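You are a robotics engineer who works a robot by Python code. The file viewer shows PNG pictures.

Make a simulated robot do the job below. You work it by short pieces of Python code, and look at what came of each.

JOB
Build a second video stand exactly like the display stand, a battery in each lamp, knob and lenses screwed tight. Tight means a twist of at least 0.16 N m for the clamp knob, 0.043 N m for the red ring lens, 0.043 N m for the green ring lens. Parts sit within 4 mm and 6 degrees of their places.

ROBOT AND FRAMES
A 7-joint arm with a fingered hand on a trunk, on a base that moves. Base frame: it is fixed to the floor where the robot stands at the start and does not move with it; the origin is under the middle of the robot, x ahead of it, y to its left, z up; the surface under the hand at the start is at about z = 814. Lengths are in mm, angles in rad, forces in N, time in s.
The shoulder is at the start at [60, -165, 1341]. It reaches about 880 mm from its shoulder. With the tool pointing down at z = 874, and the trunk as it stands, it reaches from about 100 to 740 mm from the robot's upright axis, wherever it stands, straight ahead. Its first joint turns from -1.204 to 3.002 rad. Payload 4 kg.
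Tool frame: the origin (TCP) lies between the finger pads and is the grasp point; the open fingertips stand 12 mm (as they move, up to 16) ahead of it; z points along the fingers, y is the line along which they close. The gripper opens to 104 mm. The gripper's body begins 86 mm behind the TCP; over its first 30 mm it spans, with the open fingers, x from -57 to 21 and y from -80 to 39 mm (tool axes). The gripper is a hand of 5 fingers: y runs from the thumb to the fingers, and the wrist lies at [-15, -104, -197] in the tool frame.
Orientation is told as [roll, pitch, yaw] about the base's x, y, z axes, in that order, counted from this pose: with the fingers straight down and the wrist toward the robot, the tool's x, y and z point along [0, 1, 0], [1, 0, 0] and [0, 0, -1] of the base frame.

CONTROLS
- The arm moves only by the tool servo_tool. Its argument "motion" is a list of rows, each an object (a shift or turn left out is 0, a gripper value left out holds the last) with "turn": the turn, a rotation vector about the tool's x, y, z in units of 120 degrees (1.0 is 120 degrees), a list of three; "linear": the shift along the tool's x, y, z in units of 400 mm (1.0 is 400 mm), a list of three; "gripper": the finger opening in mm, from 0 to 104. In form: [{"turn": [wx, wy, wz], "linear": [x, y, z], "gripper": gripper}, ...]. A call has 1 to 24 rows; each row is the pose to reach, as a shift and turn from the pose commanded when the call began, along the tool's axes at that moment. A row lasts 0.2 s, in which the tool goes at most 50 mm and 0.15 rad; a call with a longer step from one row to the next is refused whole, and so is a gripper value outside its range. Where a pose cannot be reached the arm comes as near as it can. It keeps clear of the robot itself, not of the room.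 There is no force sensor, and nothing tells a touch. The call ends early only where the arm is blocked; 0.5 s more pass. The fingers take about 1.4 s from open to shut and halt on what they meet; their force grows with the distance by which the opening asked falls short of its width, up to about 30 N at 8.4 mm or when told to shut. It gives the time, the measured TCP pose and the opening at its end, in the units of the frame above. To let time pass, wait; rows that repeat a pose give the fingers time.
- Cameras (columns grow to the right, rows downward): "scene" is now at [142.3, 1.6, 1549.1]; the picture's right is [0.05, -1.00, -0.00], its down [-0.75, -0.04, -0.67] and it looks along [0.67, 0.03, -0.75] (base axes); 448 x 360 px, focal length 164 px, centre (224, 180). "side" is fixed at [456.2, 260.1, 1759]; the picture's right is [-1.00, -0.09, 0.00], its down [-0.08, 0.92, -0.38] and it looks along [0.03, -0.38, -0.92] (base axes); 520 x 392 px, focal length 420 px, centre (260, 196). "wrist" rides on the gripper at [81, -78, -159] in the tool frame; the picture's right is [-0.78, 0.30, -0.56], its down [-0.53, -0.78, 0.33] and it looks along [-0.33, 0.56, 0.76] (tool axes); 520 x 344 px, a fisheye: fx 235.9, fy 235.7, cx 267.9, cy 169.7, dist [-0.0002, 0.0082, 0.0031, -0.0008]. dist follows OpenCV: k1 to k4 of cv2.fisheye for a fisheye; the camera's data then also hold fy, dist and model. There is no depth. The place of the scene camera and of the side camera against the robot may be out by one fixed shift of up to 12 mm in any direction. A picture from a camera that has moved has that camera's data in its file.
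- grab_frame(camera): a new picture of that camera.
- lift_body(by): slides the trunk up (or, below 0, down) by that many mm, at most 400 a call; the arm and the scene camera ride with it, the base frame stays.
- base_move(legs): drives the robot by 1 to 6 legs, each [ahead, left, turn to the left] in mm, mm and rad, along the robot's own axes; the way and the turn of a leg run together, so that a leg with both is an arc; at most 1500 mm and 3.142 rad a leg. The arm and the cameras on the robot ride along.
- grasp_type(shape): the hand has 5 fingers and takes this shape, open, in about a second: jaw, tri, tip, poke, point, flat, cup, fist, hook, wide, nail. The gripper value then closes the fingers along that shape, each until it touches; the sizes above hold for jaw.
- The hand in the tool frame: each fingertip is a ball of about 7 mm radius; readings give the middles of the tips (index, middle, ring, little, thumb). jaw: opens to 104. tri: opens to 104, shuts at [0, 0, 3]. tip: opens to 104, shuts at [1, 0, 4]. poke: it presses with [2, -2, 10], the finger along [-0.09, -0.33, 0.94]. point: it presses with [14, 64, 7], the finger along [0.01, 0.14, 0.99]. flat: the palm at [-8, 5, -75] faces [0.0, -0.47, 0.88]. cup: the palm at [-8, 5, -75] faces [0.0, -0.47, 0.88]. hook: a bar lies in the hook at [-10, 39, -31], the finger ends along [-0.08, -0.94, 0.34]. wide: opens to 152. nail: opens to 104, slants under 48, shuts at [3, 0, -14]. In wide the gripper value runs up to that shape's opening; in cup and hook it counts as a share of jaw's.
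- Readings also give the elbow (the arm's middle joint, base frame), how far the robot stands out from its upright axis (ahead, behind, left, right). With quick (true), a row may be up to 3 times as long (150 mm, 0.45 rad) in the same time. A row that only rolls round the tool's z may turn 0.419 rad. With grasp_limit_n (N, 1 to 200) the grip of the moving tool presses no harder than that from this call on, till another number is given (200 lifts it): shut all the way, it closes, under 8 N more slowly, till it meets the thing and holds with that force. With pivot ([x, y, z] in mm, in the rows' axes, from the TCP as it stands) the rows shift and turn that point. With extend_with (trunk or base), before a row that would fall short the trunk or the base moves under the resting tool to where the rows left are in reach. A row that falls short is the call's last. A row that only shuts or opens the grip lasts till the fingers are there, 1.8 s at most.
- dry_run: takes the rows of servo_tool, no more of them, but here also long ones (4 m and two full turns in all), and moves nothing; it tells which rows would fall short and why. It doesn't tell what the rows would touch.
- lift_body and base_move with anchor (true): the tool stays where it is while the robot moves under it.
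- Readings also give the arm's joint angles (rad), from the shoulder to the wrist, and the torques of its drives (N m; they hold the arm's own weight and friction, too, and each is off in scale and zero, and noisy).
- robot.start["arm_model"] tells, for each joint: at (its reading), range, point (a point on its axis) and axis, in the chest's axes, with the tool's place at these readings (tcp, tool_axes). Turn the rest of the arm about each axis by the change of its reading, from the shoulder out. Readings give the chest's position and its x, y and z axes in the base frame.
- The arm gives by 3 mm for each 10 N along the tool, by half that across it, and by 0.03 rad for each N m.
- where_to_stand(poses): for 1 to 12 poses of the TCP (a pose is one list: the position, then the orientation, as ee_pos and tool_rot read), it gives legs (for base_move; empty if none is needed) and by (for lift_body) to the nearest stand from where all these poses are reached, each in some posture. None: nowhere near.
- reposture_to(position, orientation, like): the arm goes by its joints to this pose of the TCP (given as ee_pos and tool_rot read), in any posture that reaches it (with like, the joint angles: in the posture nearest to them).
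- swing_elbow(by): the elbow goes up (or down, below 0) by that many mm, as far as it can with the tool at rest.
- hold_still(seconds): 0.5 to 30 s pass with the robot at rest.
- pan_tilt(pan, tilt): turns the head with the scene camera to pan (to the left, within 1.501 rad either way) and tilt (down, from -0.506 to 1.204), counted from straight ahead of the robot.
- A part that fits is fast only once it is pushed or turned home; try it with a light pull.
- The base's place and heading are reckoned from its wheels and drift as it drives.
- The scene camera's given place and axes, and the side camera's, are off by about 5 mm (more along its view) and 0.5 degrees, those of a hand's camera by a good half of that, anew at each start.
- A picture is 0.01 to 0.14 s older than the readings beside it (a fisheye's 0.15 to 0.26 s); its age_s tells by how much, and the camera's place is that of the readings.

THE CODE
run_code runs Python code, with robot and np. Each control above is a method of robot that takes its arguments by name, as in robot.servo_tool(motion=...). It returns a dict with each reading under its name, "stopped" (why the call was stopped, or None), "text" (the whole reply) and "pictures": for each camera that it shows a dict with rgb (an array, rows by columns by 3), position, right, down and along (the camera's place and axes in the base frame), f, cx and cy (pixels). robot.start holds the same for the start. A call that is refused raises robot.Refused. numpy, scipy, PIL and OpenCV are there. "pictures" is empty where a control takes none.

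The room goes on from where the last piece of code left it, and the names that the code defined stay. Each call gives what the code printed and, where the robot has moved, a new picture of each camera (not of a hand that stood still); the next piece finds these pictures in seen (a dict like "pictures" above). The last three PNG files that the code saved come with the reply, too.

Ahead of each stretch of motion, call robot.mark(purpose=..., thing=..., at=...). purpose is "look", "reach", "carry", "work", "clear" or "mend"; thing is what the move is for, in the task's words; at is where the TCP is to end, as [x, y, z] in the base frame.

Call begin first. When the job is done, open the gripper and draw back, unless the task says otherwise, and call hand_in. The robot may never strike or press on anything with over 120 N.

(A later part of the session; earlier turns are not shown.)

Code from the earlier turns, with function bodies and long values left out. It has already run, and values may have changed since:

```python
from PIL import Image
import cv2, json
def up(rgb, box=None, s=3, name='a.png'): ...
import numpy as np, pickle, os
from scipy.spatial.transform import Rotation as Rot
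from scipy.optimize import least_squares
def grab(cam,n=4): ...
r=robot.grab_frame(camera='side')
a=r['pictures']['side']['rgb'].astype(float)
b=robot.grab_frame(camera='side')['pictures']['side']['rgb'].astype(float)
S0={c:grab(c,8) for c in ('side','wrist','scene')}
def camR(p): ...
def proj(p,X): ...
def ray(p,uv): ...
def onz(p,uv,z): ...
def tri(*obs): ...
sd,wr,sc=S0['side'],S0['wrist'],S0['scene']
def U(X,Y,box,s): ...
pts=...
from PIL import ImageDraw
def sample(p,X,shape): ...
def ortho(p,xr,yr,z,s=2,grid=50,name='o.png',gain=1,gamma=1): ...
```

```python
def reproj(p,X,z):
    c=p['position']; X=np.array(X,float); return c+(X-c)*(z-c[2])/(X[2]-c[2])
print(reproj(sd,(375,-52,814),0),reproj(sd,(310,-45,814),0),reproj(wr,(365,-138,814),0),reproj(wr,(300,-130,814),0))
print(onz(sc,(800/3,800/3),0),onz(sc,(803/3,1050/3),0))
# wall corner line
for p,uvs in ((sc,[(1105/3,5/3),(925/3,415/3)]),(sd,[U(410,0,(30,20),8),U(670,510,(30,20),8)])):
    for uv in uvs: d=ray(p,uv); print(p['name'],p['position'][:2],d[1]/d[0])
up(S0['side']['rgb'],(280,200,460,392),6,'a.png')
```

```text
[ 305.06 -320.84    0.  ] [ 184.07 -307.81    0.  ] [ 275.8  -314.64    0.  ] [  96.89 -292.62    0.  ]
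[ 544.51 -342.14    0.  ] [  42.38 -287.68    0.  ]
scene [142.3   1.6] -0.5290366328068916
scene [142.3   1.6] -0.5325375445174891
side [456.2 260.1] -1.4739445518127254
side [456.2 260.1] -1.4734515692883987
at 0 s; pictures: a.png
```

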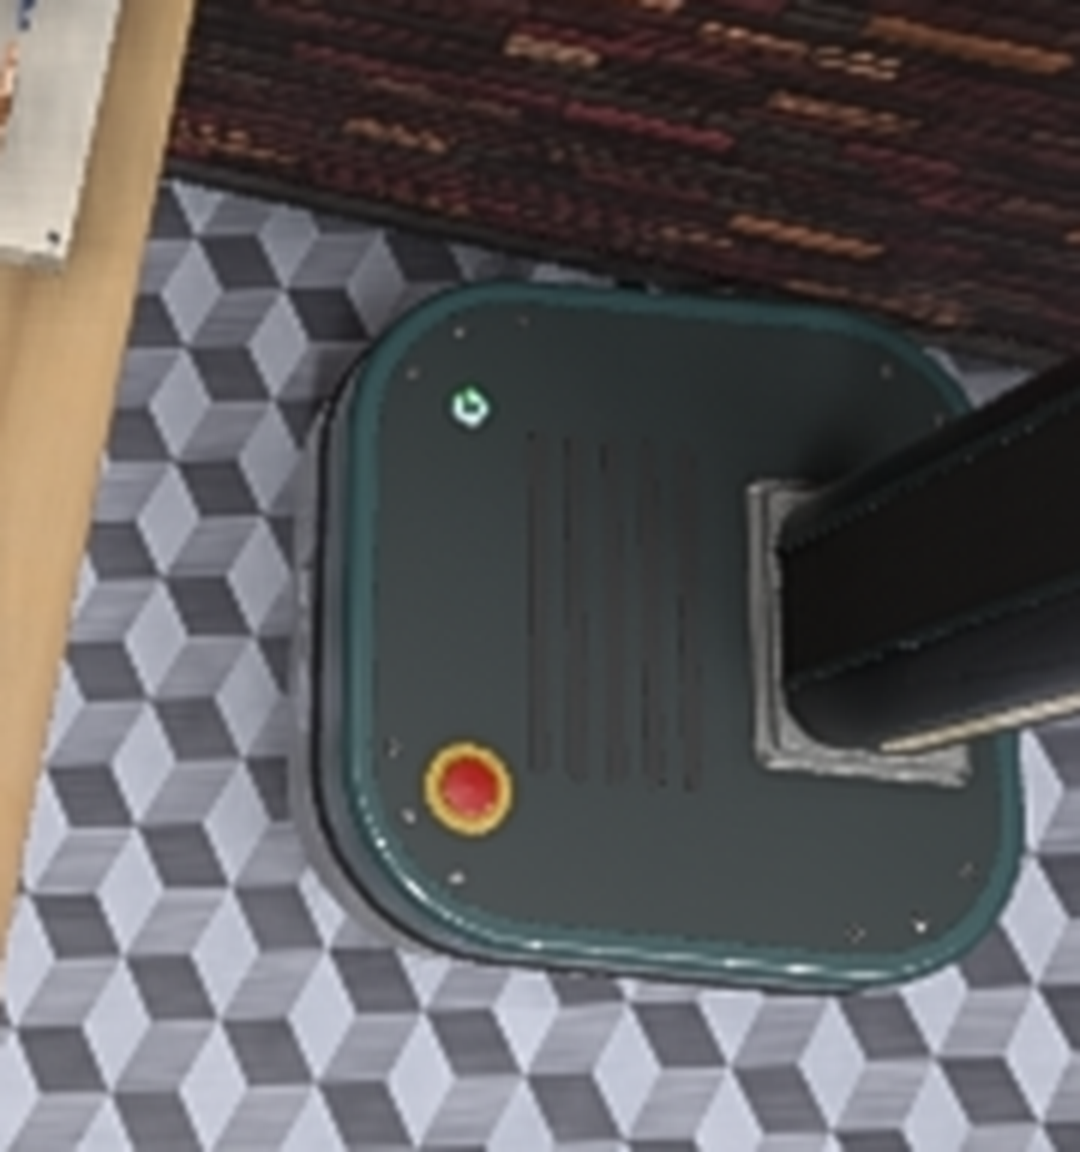

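```python
AM=robot.start['arm_model']
q0=np.array(AM['at']); JP=np.array(AM['point']); JA=np.array(AM['axis']); JA/=np.linalg.norm(JA,axis=1)[:,None]; JR=np.array(AM['range'])
R_DOWN=np.array([[0,1,0],[1,0,0],[0,0,-1.]]).T
def rpy2R(r): return Rot.from_euler('xyz',r).as_matrix()@R_DOWN
def R2rpy(R): return Rot.from_matrix(R@R_DOWN.T).as_euler('xyz')
T0=np.array(AM['tcp']); TA=np.array(AM['tool_axes']).T
def fk(q):
    R=np.eye(3); t=np.zeros(3); pts=[]; ax=[]
    for i in range(7):
        p=R@JP[i]+t; a=R@JA[i]; pts.append(p); ax.append(a)
        Ri=Rot.from_rotvec(a*(q[i]-q0[i])).as_matrix()
        R=Ri@R; t=Ri@(t-p)+p
    return R@T0+t,R@TA,np.array(pts),np.array(ax)
def ik(pos,R,chest,qi,w=0.02):
    def f(q):
        p,Rr,_,_=fk(q); return np.r_[(p+chest-pos)/100,Rot.from_matrix(Rr@R.T).as_rotvec()*3,w*(q-qi)]
    s=least_squares(f,np.clip(qi,JR[:,0]+.03,JR[:,1]-.03),bounds=(JR[:,0]+.02,JR[:,1]-.02))
    r=f(s.x); return s.x,np.linalg.norm(r[:3])*100,np.linalg.norm(r[3:6])/3,fk(s.x)[2][3]+chest
PSI=np.radians(-7.8)
def Rz(a): return Rot.from_rotvec([0,0,a]).as_matrix()
RT=Rz(PSI)
def W(u,v,z): return RT@np.array([u,v,z],float)
def TT(X): return np.asarray(X,float)@RT
def ori(yaw=0,lean=0,pitch=0):
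    # table frame; lean>0: hand leans toward the tool's +x (left); pitch about tool x
    return RT@Rz(np.radians(yaw))@R_DOWN@Rot.from_rotvec([0,-np.radians(lean),0]).as_matrix()@Rot.from_rotvec([np.radians(pitch),0,0]).as_matrix()
print(TT(-ori(0,20)[:,2]))
poses={'col':(W(648,-219,900),ori(0,18)),'lensG':(W(450,-205,845),ori(0,15)),'filt':(W(445,0,850),ori()),'bar':(W(757,230,820),ori()),'shelf':(W(642,270,820),ori()),
'sock':(W(498,200,900),ori()),'lampL':(W(498,322,1130),ori()),'lampR':(W(498,78,1130),ori()),'foam':(W(498,260,1170),ori()),'phone':(W(455,200,1150),ori())}
for ch in ([30,200,1341],[30,200,1410],[30,200,1240],[60,200,1341]):
    print(ch)
    for k,(p,R) in poses.items():
        q,e,er,el=ik(p,R,np.array(ch),q0); print('  ',k,q,round(e,1),round(er,3),TT(el))
```

```text
[-0.    0.34  0.94]
[30, 200, 1341]
   col [ 0.37  0.63 -0.    1.19  0.34 -0.95 -0.12] 0.0 0.0 [ 225.09 -134.17 1092.71]
   lensG [-0.32  0.49  0.37  1.74  0.37 -0.91 -0.13] 0.0 0.0 [  28.06 -125.48 1053.67]
   filt [-0.29  0.32  0.08  1.98  0.2  -1.06  0.21] 0.0 0.0 [  25.01  -68.31 1026.55]
   bar [ 1.   -0.1  -0.42  0.13 -0.04 -0.52  0.57] 13.9 0.018 [ 367.44  131.58 1176.14]
   shelf [ 0.52 -0.04 -0.46  1.02 -0.19 -0.97  0.67] 0.1 0.0 [ 262.7    94.42 1056.68]
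   sock [ 0.11  0.18 -0.44  1.89 -0.15 -1.38  0.61] 0.0 0.0 [ 143.25    4.82 1009.34]
   lampL [ 1.01  0.23 -1.02  1.94  0.43 -1.99  1.24] 0.1 0.0 [ 376.58   26.22 1173.1 ]
   lampR [ 0.46  0.49 -0.17  2.28  0.4  -1.99  0.55] 0.0 0.0 [ 253.51  -86.88 1080.74]
   foam [ 1.13  0.44 -1.01  2.08  0.66 -1.99  1.29] 0.1 0.0 [ 386.38  -38.73 1217.82]
   phone [ 1.03  0.63 -0.97  2.32  0.69 -1.99  1.33] 0.1 0.0 [ 354.37 -102.77 1205.57]
[30, 200, 1410]
   col [ 0.4   0.6  -0.09  0.97  0.34 -0.74 -0.1 ] 0.1 0.0 [ 233.7  -121.83 1158.09]
   lensG [-0.31  0.56  0.18  1.53  0.32 -0.68  0.03] 0.0 0.0 [  39.53 -142.6  1131.8 ]
   filt [-0.28  0.33  0.    1.76  0.16 -0.85  0.26] 0.0 0.0 [  28.57  -71.04 1095.96]
   bar [ 0.91 -0.09 -0.49  0.12 -0.08 -0.4   0.69] 46.7 0.049 [ 351.73  126.76 1218.48]
   shelf [ 0.59 -0.09 -0.47  0.67 -0.26 -0.72  0.78] 0.1 0.0 [ 276.55  113.48 1138.84]
   sock [ 0.06  0.16 -0.45  1.71 -0.2  -1.17  0.65] 0.0 0.0 [ 127.65    7.03 1075.52]
   lampL [ 0.49 -0.07 -0.64  1.91 -0.22 -1.88  0.68] 0.0 0.0 [ 249.68  108.67 1120.37]
   lampR [ 0.24  0.3  -0.07  2.24  0.17 -1.82  0.33] 0.0 0.0 [ 191.06  -36.79 1099.51]
   foam [ 0.72  0.27 -0.77  2.07  0.21 -1.99  0.96] 0.1 0.0 [ 319.81    1.55 1171.84]
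   phone [ 0.29 -0.01 -0.37  2.29 -0.22 -1.99  0.37] 0.0 0.0 [ 194.78   73.31 1090.14]
[30, 200, 1240]
   col [ 0.42  0.67  0.09  1.39  0.36 -1.22 -0.16] 0.0 0.0 [ 235.88 -144.14 1006.16]
   lensG [-0.24  0.42  0.56  1.98  0.41 -1.26 -0.26] 0.0 0.0 [  46.94 -107.39  939.69]
   filt [-0.2   0.3   0.19  2.22  0.26 -1.4   0.16] 0.0 0.0 [ 50.05 -59.81 919.08]
   bar [ 0.89 -0.03 -0.36  0.68 -0.01 -0.96  0.47] 0.1 0.0 [ 353.47  101.67 1042.49]
   shelf [ 0.55 -0.01 -0.45  1.31 -0.12 -1.27  0.59] 0.0 0.0 [271.42  85.38 960.11]
   sock [ 0.25  0.16 -0.42  2.08 -0.09 -1.69  0.55] 0.0 0.0 [188.06  15.59 918.63]
   lampL [ 1.42  0.29 -1.13  1.91  0.85 -1.99  1.42] 0.1 0.0 [ 417.51   14.31 1198.28]
   lampR [ 0.95  0.84 -0.48  2.24  0.9  -1.99  0.94] 0.0 0.0 [ 314.3  -168.17 1119.54]
   foam [ 1.5   0.46 -1.08  2.    1.   -1.99  1.39] 0.0 0.0 [ 408.79  -43.96 1228.88]
   phone [ 1.46  0.66 -1.06  2.25  1.09 -1.99  1.46] 0.1 0.0 [ 383.07 -107.72 1220.18]
[60, 200, 1341]
   col [ 0.25  0.64  0.07  1.31  0.35 -0.98 -0.11] 0.0 0.0 [ 224.72 -138.53 1083.65]
   lensG [-0.41  0.45  0.43  1.8   0.4  -0.9  -0.17] 0.0 0.0 [  29.92 -114.11 1055.85]
   filt [-0.38  0.3   0.12  2.04  0.21 -1.04  0.2 ] 0.0 0.0 [  23.83  -63.27 1033.31]
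   bar [ 0.83 -0.05 -0.39  0.47 -0.08 -0.7   0.56] 0.2 0.0 [ 368.68  112.98 1126.83]
   shelf [ 0.43 -0.01 -0.47  1.17 -0.2  -1.03  0.68] 0.0 0.0 [ 266.25   85.42 1039.92]
   sock [ 0.03  0.2  -0.46  1.98 -0.18 -1.4   0.63] 0.0 0.0 [ 149.11   -2.12 1007.4 ]
   lampL [ 0.43 -0.38 -0.48  2.04 -0.56 -1.99  0.31] 1.0 0.003 [ 237.34  206.07 1064.57]
   lampR [ 0.42  0.6  -0.19  2.38  0.49 -1.99  0.67] 0.0 0.0 [ 269.67 -116.31 1091.99]
   foam [ 1.21  0.49 -1.11  2.17  0.75 -1.99  1.44] 0.1 0.0 [ 420.41  -49.08 1241.99]
   phone [ 1.12  0.68 -1.08  2.41  0.77 -1.99  1.48] 0.1 0.0 [ 387.77 -111.09 1229.53]
at 0 s; pictures: none, as the robot has not moved
```

```python
robot.mark(purpose='reach',thing='remote (white part with red dot)',at=[503,83,1119])
r=robot.base_move(legs=[[10,200,0]]); print(r['text'])
LAST=r
VIEWS={}
def snap(name,r=None,cams=('wrist','side'),n=3):
    r=r or LAST
    for c in cams:
        p=grab(c,n); p['ee']=np.array(r['ee_pos']); p['eeR']=rpy2R(r['tool_rot']); p['id']=name+c[0 if c!='scene' else 1]; VIEWS[p['id']]=p
snap('1',cams=('wrist','side','scene'))
print({k:v for k,v in VIEWS['1w'].items() if k not in('rgb','f32')})
up(VIEWS['1w']['rgb'],None,3,'a.png'); up(VIEWS['1s']['rgb'],(170,80,330,250),8,'b.png')
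```

```text
time_s: 2.1
ee_pos: [501.8, 83.1, 1119.5]
tool_rot: [0.001, -0.001, 0.004]
opening: 103.5
shape: jaw
fingertips: [[6.0, 58.2, 2.9], [-10.9, 58.4, 4.0], [-28.2, 59.3, 0.3], [-43.2, 56.2, -18.9], [0.1, -58.8, 2.0]]
joint angles: [0.483, 0.202, -0.243, 2.222, 0.171, -2.007, 0.349]
joint torques: [12.63, 1.44, 1.41, 3.9, -0.02, 0.87, 0.01]
elbow: [240.6, -27.7, 1052.5]
trunk travel left (down, up): [-836.0, 74.0]
robot x, y, heading: [11.4, 198.3, 0.009]
stands out: [569.0, 240.0, 240.0, 292.0]
chest position: [10.5, 195.9, 1340.7]
chest axes: [[1.0, 0.0033, -0.0021], [-0.0033, 1.0, 0.0013], [0.0021, -0.0013, 1.0]]
head pan, tilt: [0.051, 0.84]
{'position': array([ 424.8,  162.9, 1278.7]), 'right': array([ 0.3 , -0.78,  0.55]), 'down': array([-0.78, -0.54, -0.33]), 'along': array([ 0.55, -0.33, -0.76]), 'f': 235.9, 'cx': 267.9, 'cy': 169.7, 'fy': 235.7, 'dist': array([-0.  ,  0.01,  0.  , -0.  ]), 'model': 'fisheye', 'age_s': 0.183, 'name': 'wrist', 'ee': array([ 501.8,   83.1, 1119.5]), 'eeR': array([[-0.,  1.,  0.],
       [ 1.,  0.,  0.],
       [ 0.,  0., -1.]]), 'id': '1w'}
at 2 s; pictures: scene, wrist, side, a.png, b.png
```

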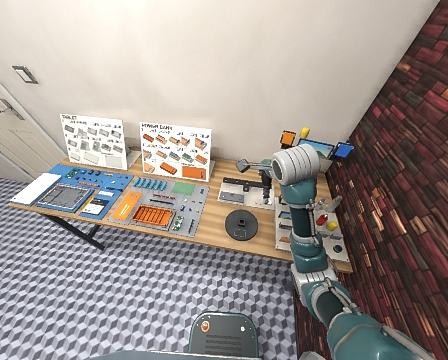

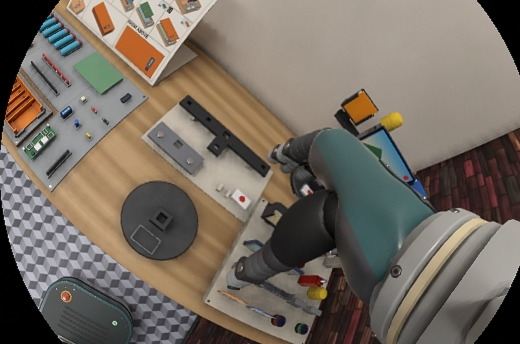

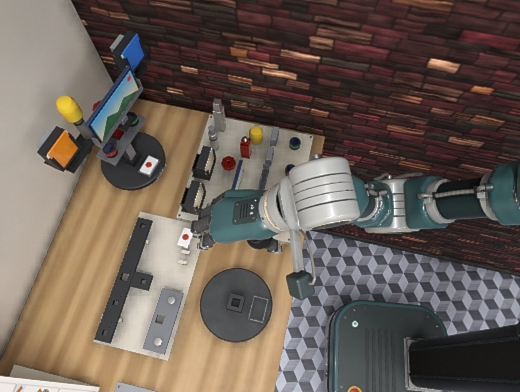

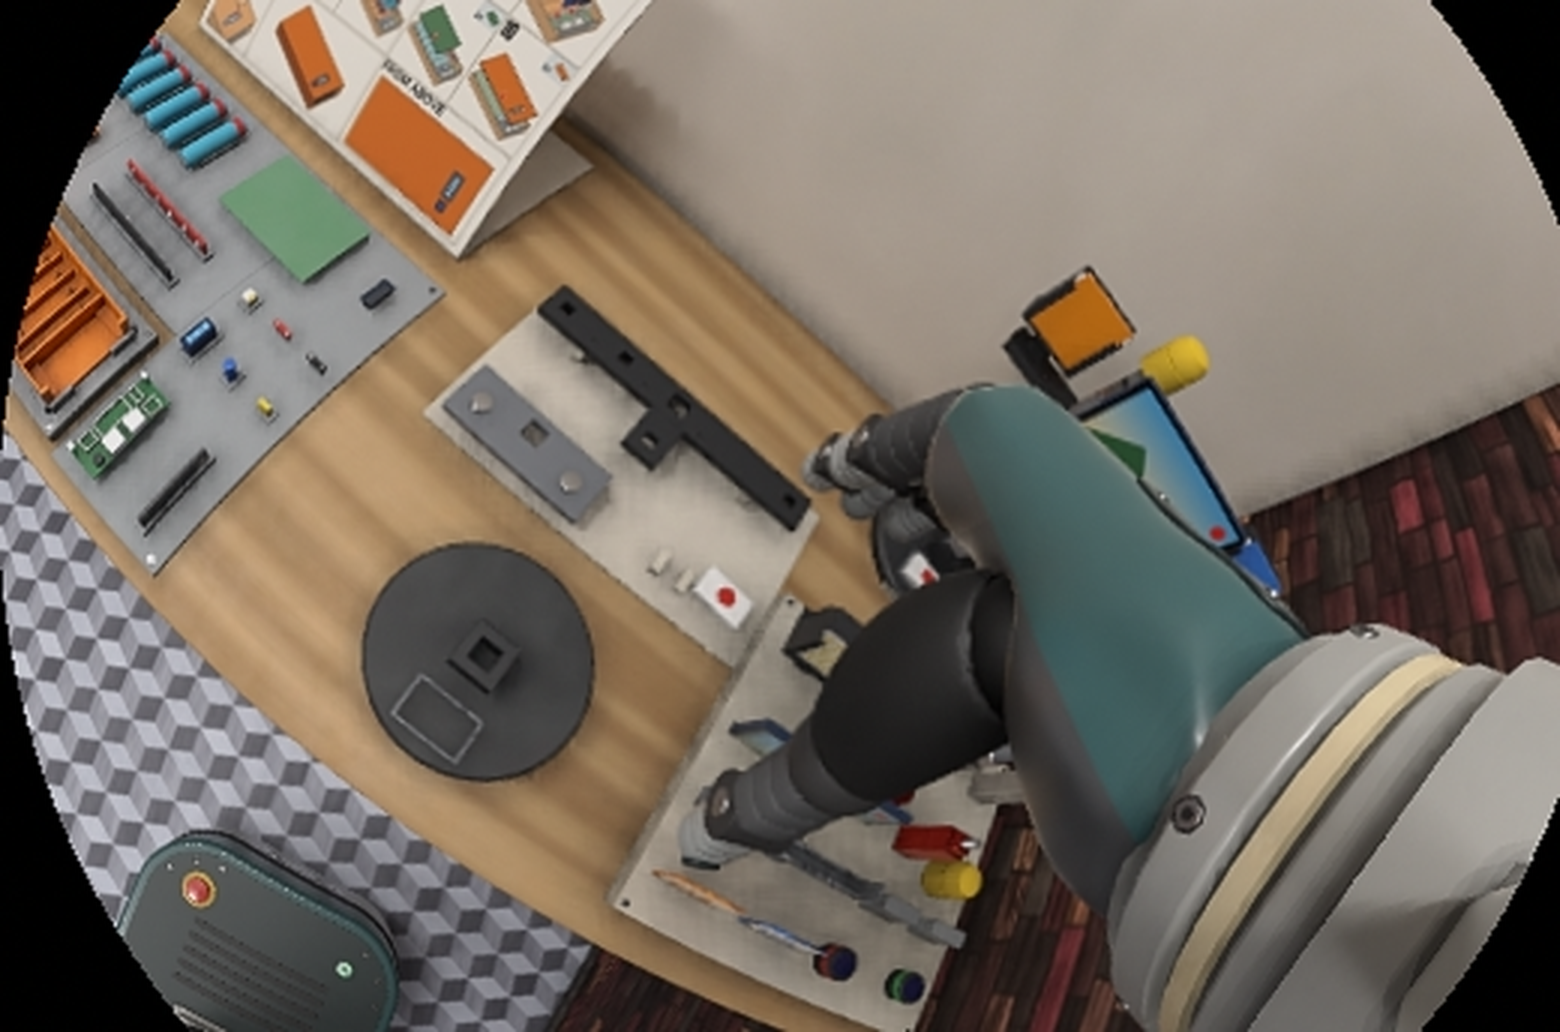

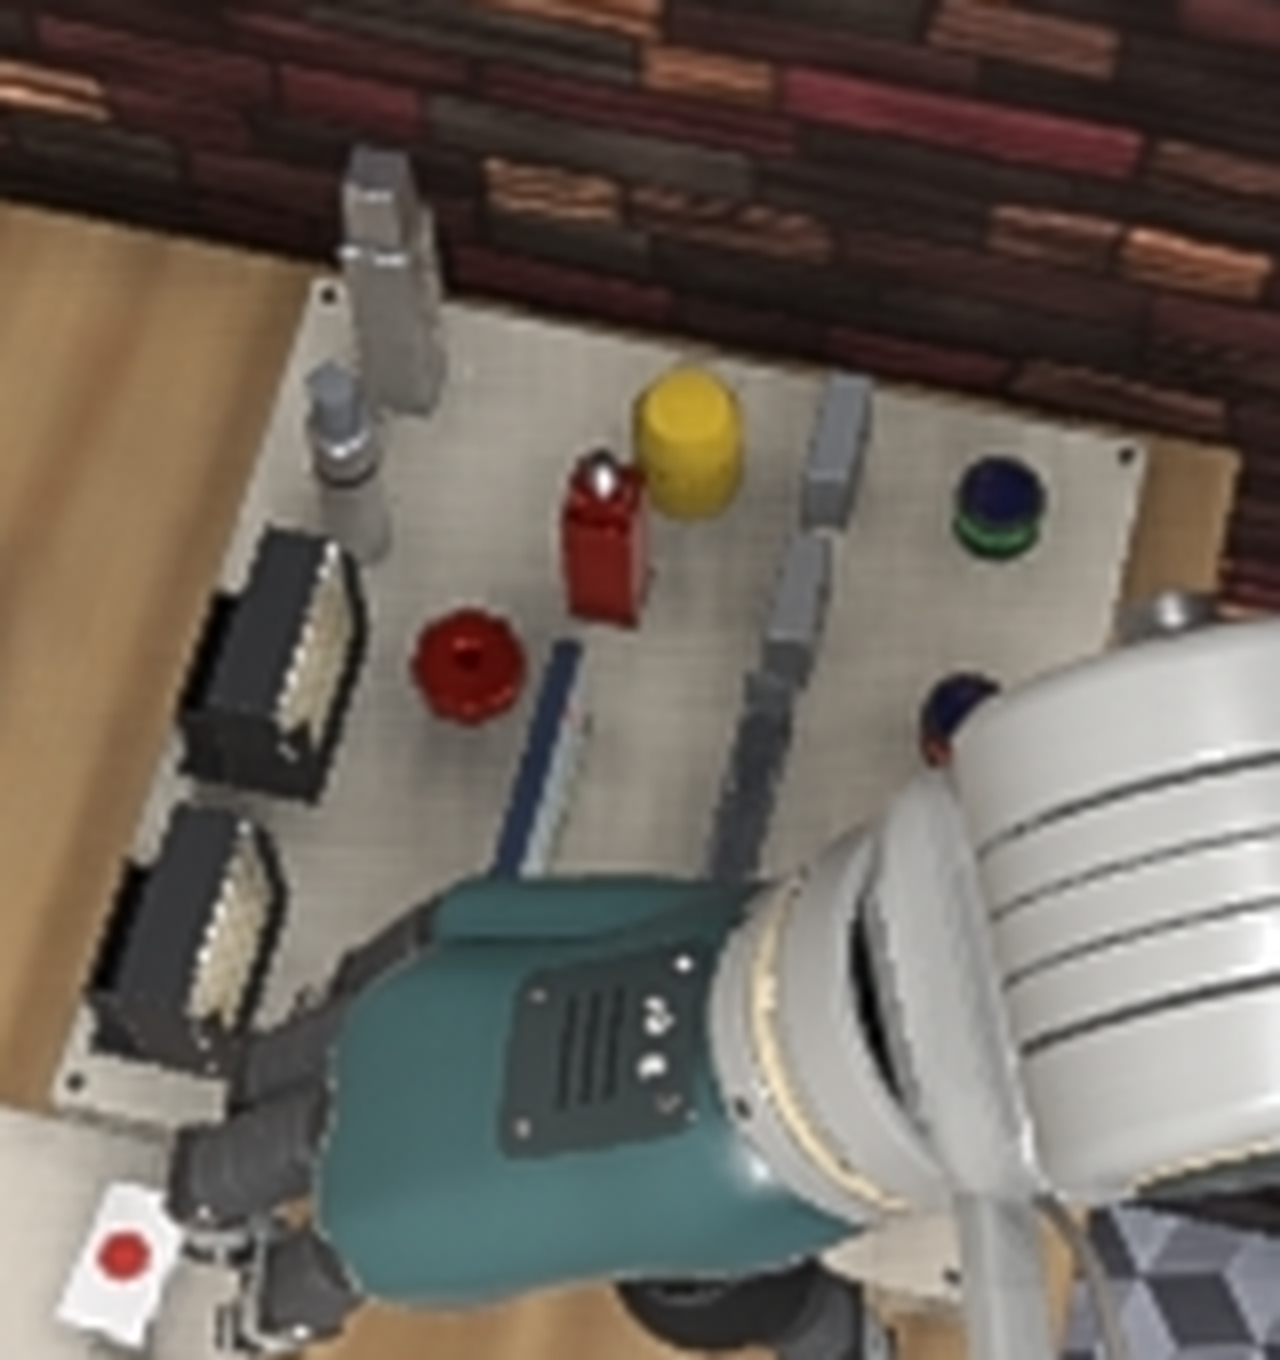

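```python
from scipy.spatial.transform import Slerp
CMD={'p':np.array(LAST['ee_pos'],float),'R':rpy2R(LAST['tool_rot']),'g':104.}
LOG=[]
def meas(r=None):
    r=r or LAST; return np.array(r['ee_pos'],float),rpy2R(r['tool_rot'])
def sync():
    CMD['p'],CMD['R']=meas()
def plan(wps,w=0.13,ease=True):
    # wps: dicts p,R,g,v (mm per row on the way to it), b (corner blend)
    P=[CMD['p']];Rs=[CMD['R']];G=[CMD['g']];V=[];B=[0]
    for x in wps:
        P.append(np.array(x.get('p',P[-1]),float));Rs.append(x.get('R',Rs[-1]));G.append(x.get('g',G[-1]));V.append(x.get('v',42));B.append(x.get('b',0))
    n=len(P)-1; B[-1]=0
    sl=Slerp(np.arange(n+1),Rot.from_matrix(np.array(Rs))); P=np.array(P)
    t=np.linspace(0,n,400*n+1); L=np.maximum(np.linalg.norm(np.diff(P,axis=0),axis=1),1e-6)
    lin=lambda t: np.array([np.interp(t,np.arange(n+1),P[:,k]) for k in range(3)]).T
    X=lin(t)
    for i in range(1,n):
        if B[i]>0:
            a=min(B[i]/L[i-1],.5);b=min(B[i]/L[i],.5); m=(t>=i-a)&(t<=i+b)
            s=np.where(t[m]<i,(t[m]-(i-a))/a*.5,.5+(t[m]-i)/b*.5)[:,None]
            X[m]=(1-s)**2*lin([i-a])+2*s*(1-s)*P[i]+s**2*lin([i+b])
    Q=sl(t); g=np.interp(t,np.arange(n+1),G)
    ds=np.linalg.norm(np.diff(X,axis=0),axis=1); da=(Q[:-1].inv()*Q[1:]).magnitude()
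    v=np.array(V)[np.minimum(t[:-1].astype(int),n-1)].astype(float)
    if ease:
        v[0]=min(v[0],12);v[-1]=min(v[-1],8)
        for i in range(1,len(v)): v[i]=min(v[i],np.sqrt(v[i-1]**2+2*22*ds[i]))
        for i in range(len(v)-2,-1,-1): v[i]=min(v[i],np.sqrt(v[i+1]**2+2*16*ds[i]))
    dt=np.maximum(np.maximum(ds/v,da/w),np.abs(np.diff(g))/14)+1e-9; T=np.r_[0,np.cumsum(dt)]; N=max(1,int(np.ceil(T[-1]-1e-3)))
    tt=np.interp(np.arange(1,N+1)*T[-1]/N,T,t); tt[-1]=n
    return [(np.array([np.interp(x,t,X[:,k]) for k in range(3)]),sl(x).as_matrix(),float(np.interp(x,t,g))) for x in tt]
def torows(poses,grip=True):
    rows=[]
    for p,R,g in poses:
        d={'linear':(CMD['R'].T@(p-CMD['p'])/400).tolist(),'turn':(Rot.from_matrix(CMD['R'].T@R).as_rotvec()/np.radians(120)).tolist()}
        if grip: d['gripper']=round(g,2)
        rows.append(d)
    return rows
def status():
    p,R=meas(); e=TT(p-CMD['p']); er=np.degrees(TT(Rot.from_matrix(R@CMD['R'].T).as_rotvec()))
    print('t',LAST['time_s'],'T',TT(p),'err',e,er,'open',LAST['opening'],'stop',LAST['stopped'])
def run(poses,quiet=False,**kw):
    global LAST
    for i in range(0,len(poses),24):
        ch=poses[i:i+24]
        LAST=robot.servo_tool(motion=torows(ch,any(abs(c[2]-CMD['g'])>1e-6 for c in ch)),**kw)
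        CMD['p'],CMD['R'],CMD['g']=ch[-1]
        LOG.append((dict(CMD),{k:v for k,v in LAST.items() if k!='pictures'}))
        if LAST['stopped']:
            status(); print(LAST['text']); sync(); raise RuntimeError('stopped')
    if not quiet: status()
    return LAST
def go(*wps,w=0.13,quiet=False,ease=True,**kw): return run(plan(wps,w,ease),quiet,**kw)
def dry(*wps):
    P=[];p,R,g=CMD['p'],CMD['R'],CMD['g']
    for x in wps:
        p=np.array(x.get('p',p),float);R=x.get('R',R);P.append((p,R,g))
    print(robot.dry_run(motion=torows(P,False))['text'])
def mark(purpose,thing,at): robot.mark(purpose=purpose,thing=thing,at=[round(float(x),1) for x in at])
for p,r in ((wr,robot.start),(VIEWS['1w'],LAST)):
    e,R=meas(r); print(R.T@(p['position']-e),(R.T@camR(p)).round(4).tolist())
tgt=W(625,100,960)
mark('reach','remote',tgt)
LAST=robot.grasp_type(shape='tri'); print(LAST['fingertips'],LAST['opening'],LAST['ee_pos'],LAST['tool_rot'])
go(dict(p=tgt,R=ori(),g=60)); print(LAST['text'])
snap('2'); up(VIEWS['2w']['rgb'],None,3,'a.png')
```

```text
[  80.78  -77.5  -159.06] [[-0.7754, -0.5349, -0.3356], [0.2959, -0.7772, 0.5553], [-0.5579, 0.3313, 0.7609]]
[  80.27  -76.52 -159.2 ] [[-0.7773, -0.5332, -0.334], [0.297, -0.7789, 0.5524], [-0.5547, 0.3302, 0.7638]]
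[[8.6, 57.6, 2.7], [-9.6, 59.2, 4.3], [-25.6, -6.6, -49.6], [-36.4, -9.2, -55.7], [0.3, -59.6, 2.7]] 101.9 [501.4, 81.9, 1119.7] [0.001, -0.001, 0.004]
t 5.5 T [624.12  98.41 959.9 ] err [-0.88 -1.59 -0.1 ] [0.06 0.17 0.18] open 60.6 stop None
time_s: 5.5
ee_pos: [631.7, 12.8, 959.9]
tool_rot: [0.001, 0.003, -0.133]
opening: 60.6
shape: tri
fingertips: [[8.1, 37.1, 3.8], [-8.3, 37.8, 3.7], [-25.5, -6.9, -55.6], [-37.4, -7.3, -61.7], [-0.6, -38.1, 2.5]]
joint angles: [0.447, 0.274, -0.234, 1.593, 0.14, -1.358, 0.365]
joint torques: [15.09, 2.2, 1.56, 6.36, -0.17, 0.68, 0.1]
elbow: [231.1, -52.2, 1053.8]
joints allow a turn about the tool's z of: [2.269, -2.094]
trunk travel left (down, up): [-836.0, 74.0]
robot x, y, heading: [11.4, 198.5, 0.009]
stands out: [691.0, 240.0, 240.0, 321.0]
chest position: [12.0, 196.4, 1340.7]
chest axes: [[1.0, 0.0032, -0.0024], [-0.0032, 1.0, 0.0021], [0.0024, -0.0021, 1.0]]
head pan, tilt: [0.051, 0.84]
at 6 s; pictures: scene, wrist, side, a.png
```

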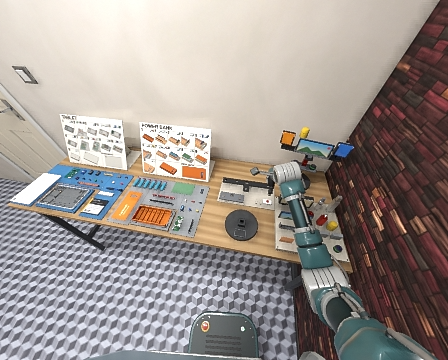

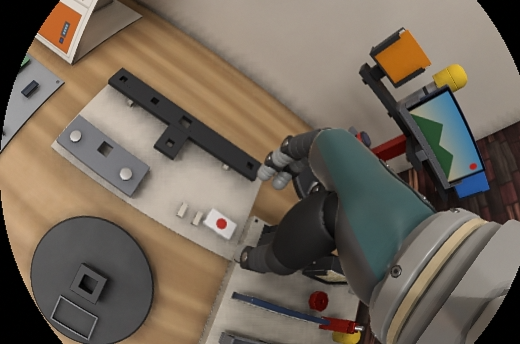

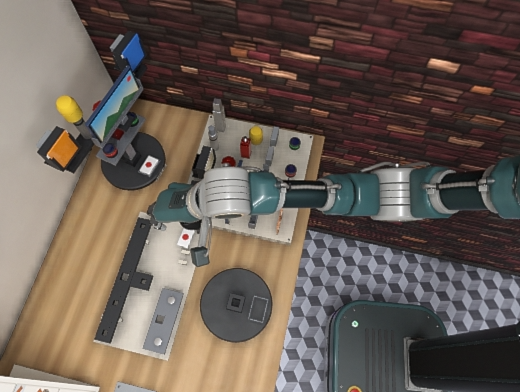

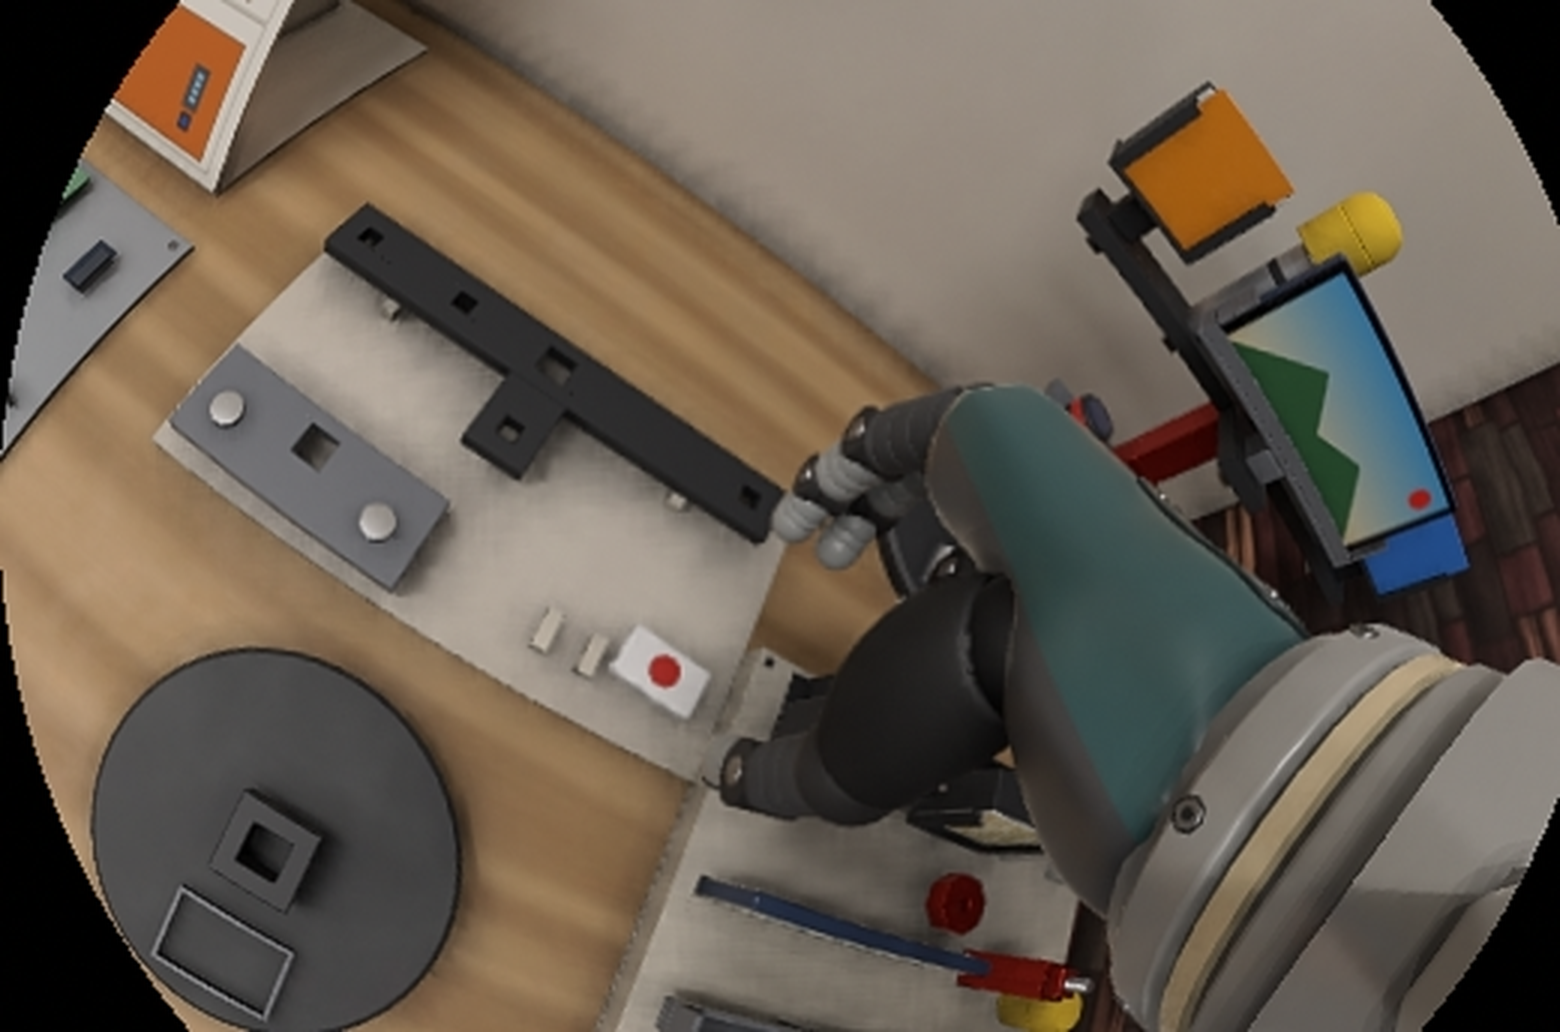

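```python
for c,i in (('wrist','0w'),('side','0s'),('scene','0c')):
    p=S0[c]; p['ee'],p['eeR']=meas(robot.start); p['id']=i; VIEWS[i]=p
p=VIEWS['2w']; e,R=meas(); print(R.T@(p['position']-e),(R.T@camR(p)).round(4).tolist())
print(repr(p['position']),p['right'].tolist())
for i in range(3):
    r=robot.grab_frame(camera='wrist')['pictures']['wrist']; print(r['position'],r['right'].tolist())
def orthoT(p,ur,vr,z,s=2,grid=50,name='o.png',gain=1,gamma=1):
    us=np.arange(ur[1],ur[0],-1/s)-.5/s; vs=np.arange(vr[1],vr[0],-1/s)-.5/s
    X=np.stack(np.broadcast_arrays(us[:,None],vs[None,:],z+0*us[:,None]),-1)@RT.T
    o=sample(p,X,X.shape[:2]); o=255*np.clip(o*gain/255,0,1)**gamma
    im=Image.fromarray(o.astype(np.uint8)); d=ImageDraw.Draw(im,'RGBA')
    if grid:
        for x in np.arange(np.ceil(ur[0]/grid)*grid,ur[1],grid):
            d.line([(0,(ur[1]-x)*s),(im.width,(ur[1]-x)*s)],fill=(0,255,255,70)); d.text((2,(ur[1]-x)*s),'%g'%x,fill=(255,255,0))
        for y in np.arange(np.ceil(vr[0]/grid)*grid,vr[1],grid):
            d.line([((vr[1]-y)*s,0),((vr[1]-y)*s,im.height)],fill=(0,255,255,70)); d.text(((vr[1]-y)*s+2,2),'%g'%y,fill=(255,255,0))
    if name: im.save(name)
    return im
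orthoT(VIEWS['2w'],(400,800),(20,360),822,4,20,'a.png',gamma=.7)
orthoT(VIEWS['1w'],(400,800),(20,360),822,4,20,'b.png',gamma=.7)
im=up(p['rgb'],(200,100,360,290),7,'c.png'); d=ImageDraw.Draw(im)
for t in LAST['fingertips']+[[0,0,0]]:
    X=e+R@np.array(t); uv=(proj(p,X)[0]-(200,100))*7; rr=7/np.linalg.norm(X-p['position'])*236*7
    d.ellipse([uv[0]-rr,uv[1]-rr,uv[0]+rr,uv[1]+rr],outline='lime')
im.save('c.png')
```

```text
[  82.32  -77.15 -159.69] [[-0.7764, -0.5353, -0.3327], [0.2961, -0.7758, 0.5572], [-0.5564, 0.334, 0.7608]]
array([ 566.6,  104.4, 1119.9]) [0.1921, -0.8095, 0.5547]
[ 566.6  104.4 1119.9] [0.1921, -0.8095, 0.5547]
[ 566.6  104.4 1119.9] [0.1921, -0.8095, 0.5547]
[ 566.6  104.4 1119.9] [0.1921, -0.8095, 0.5547]
at 6 s; pictures: a.png, b.png, c.png
```

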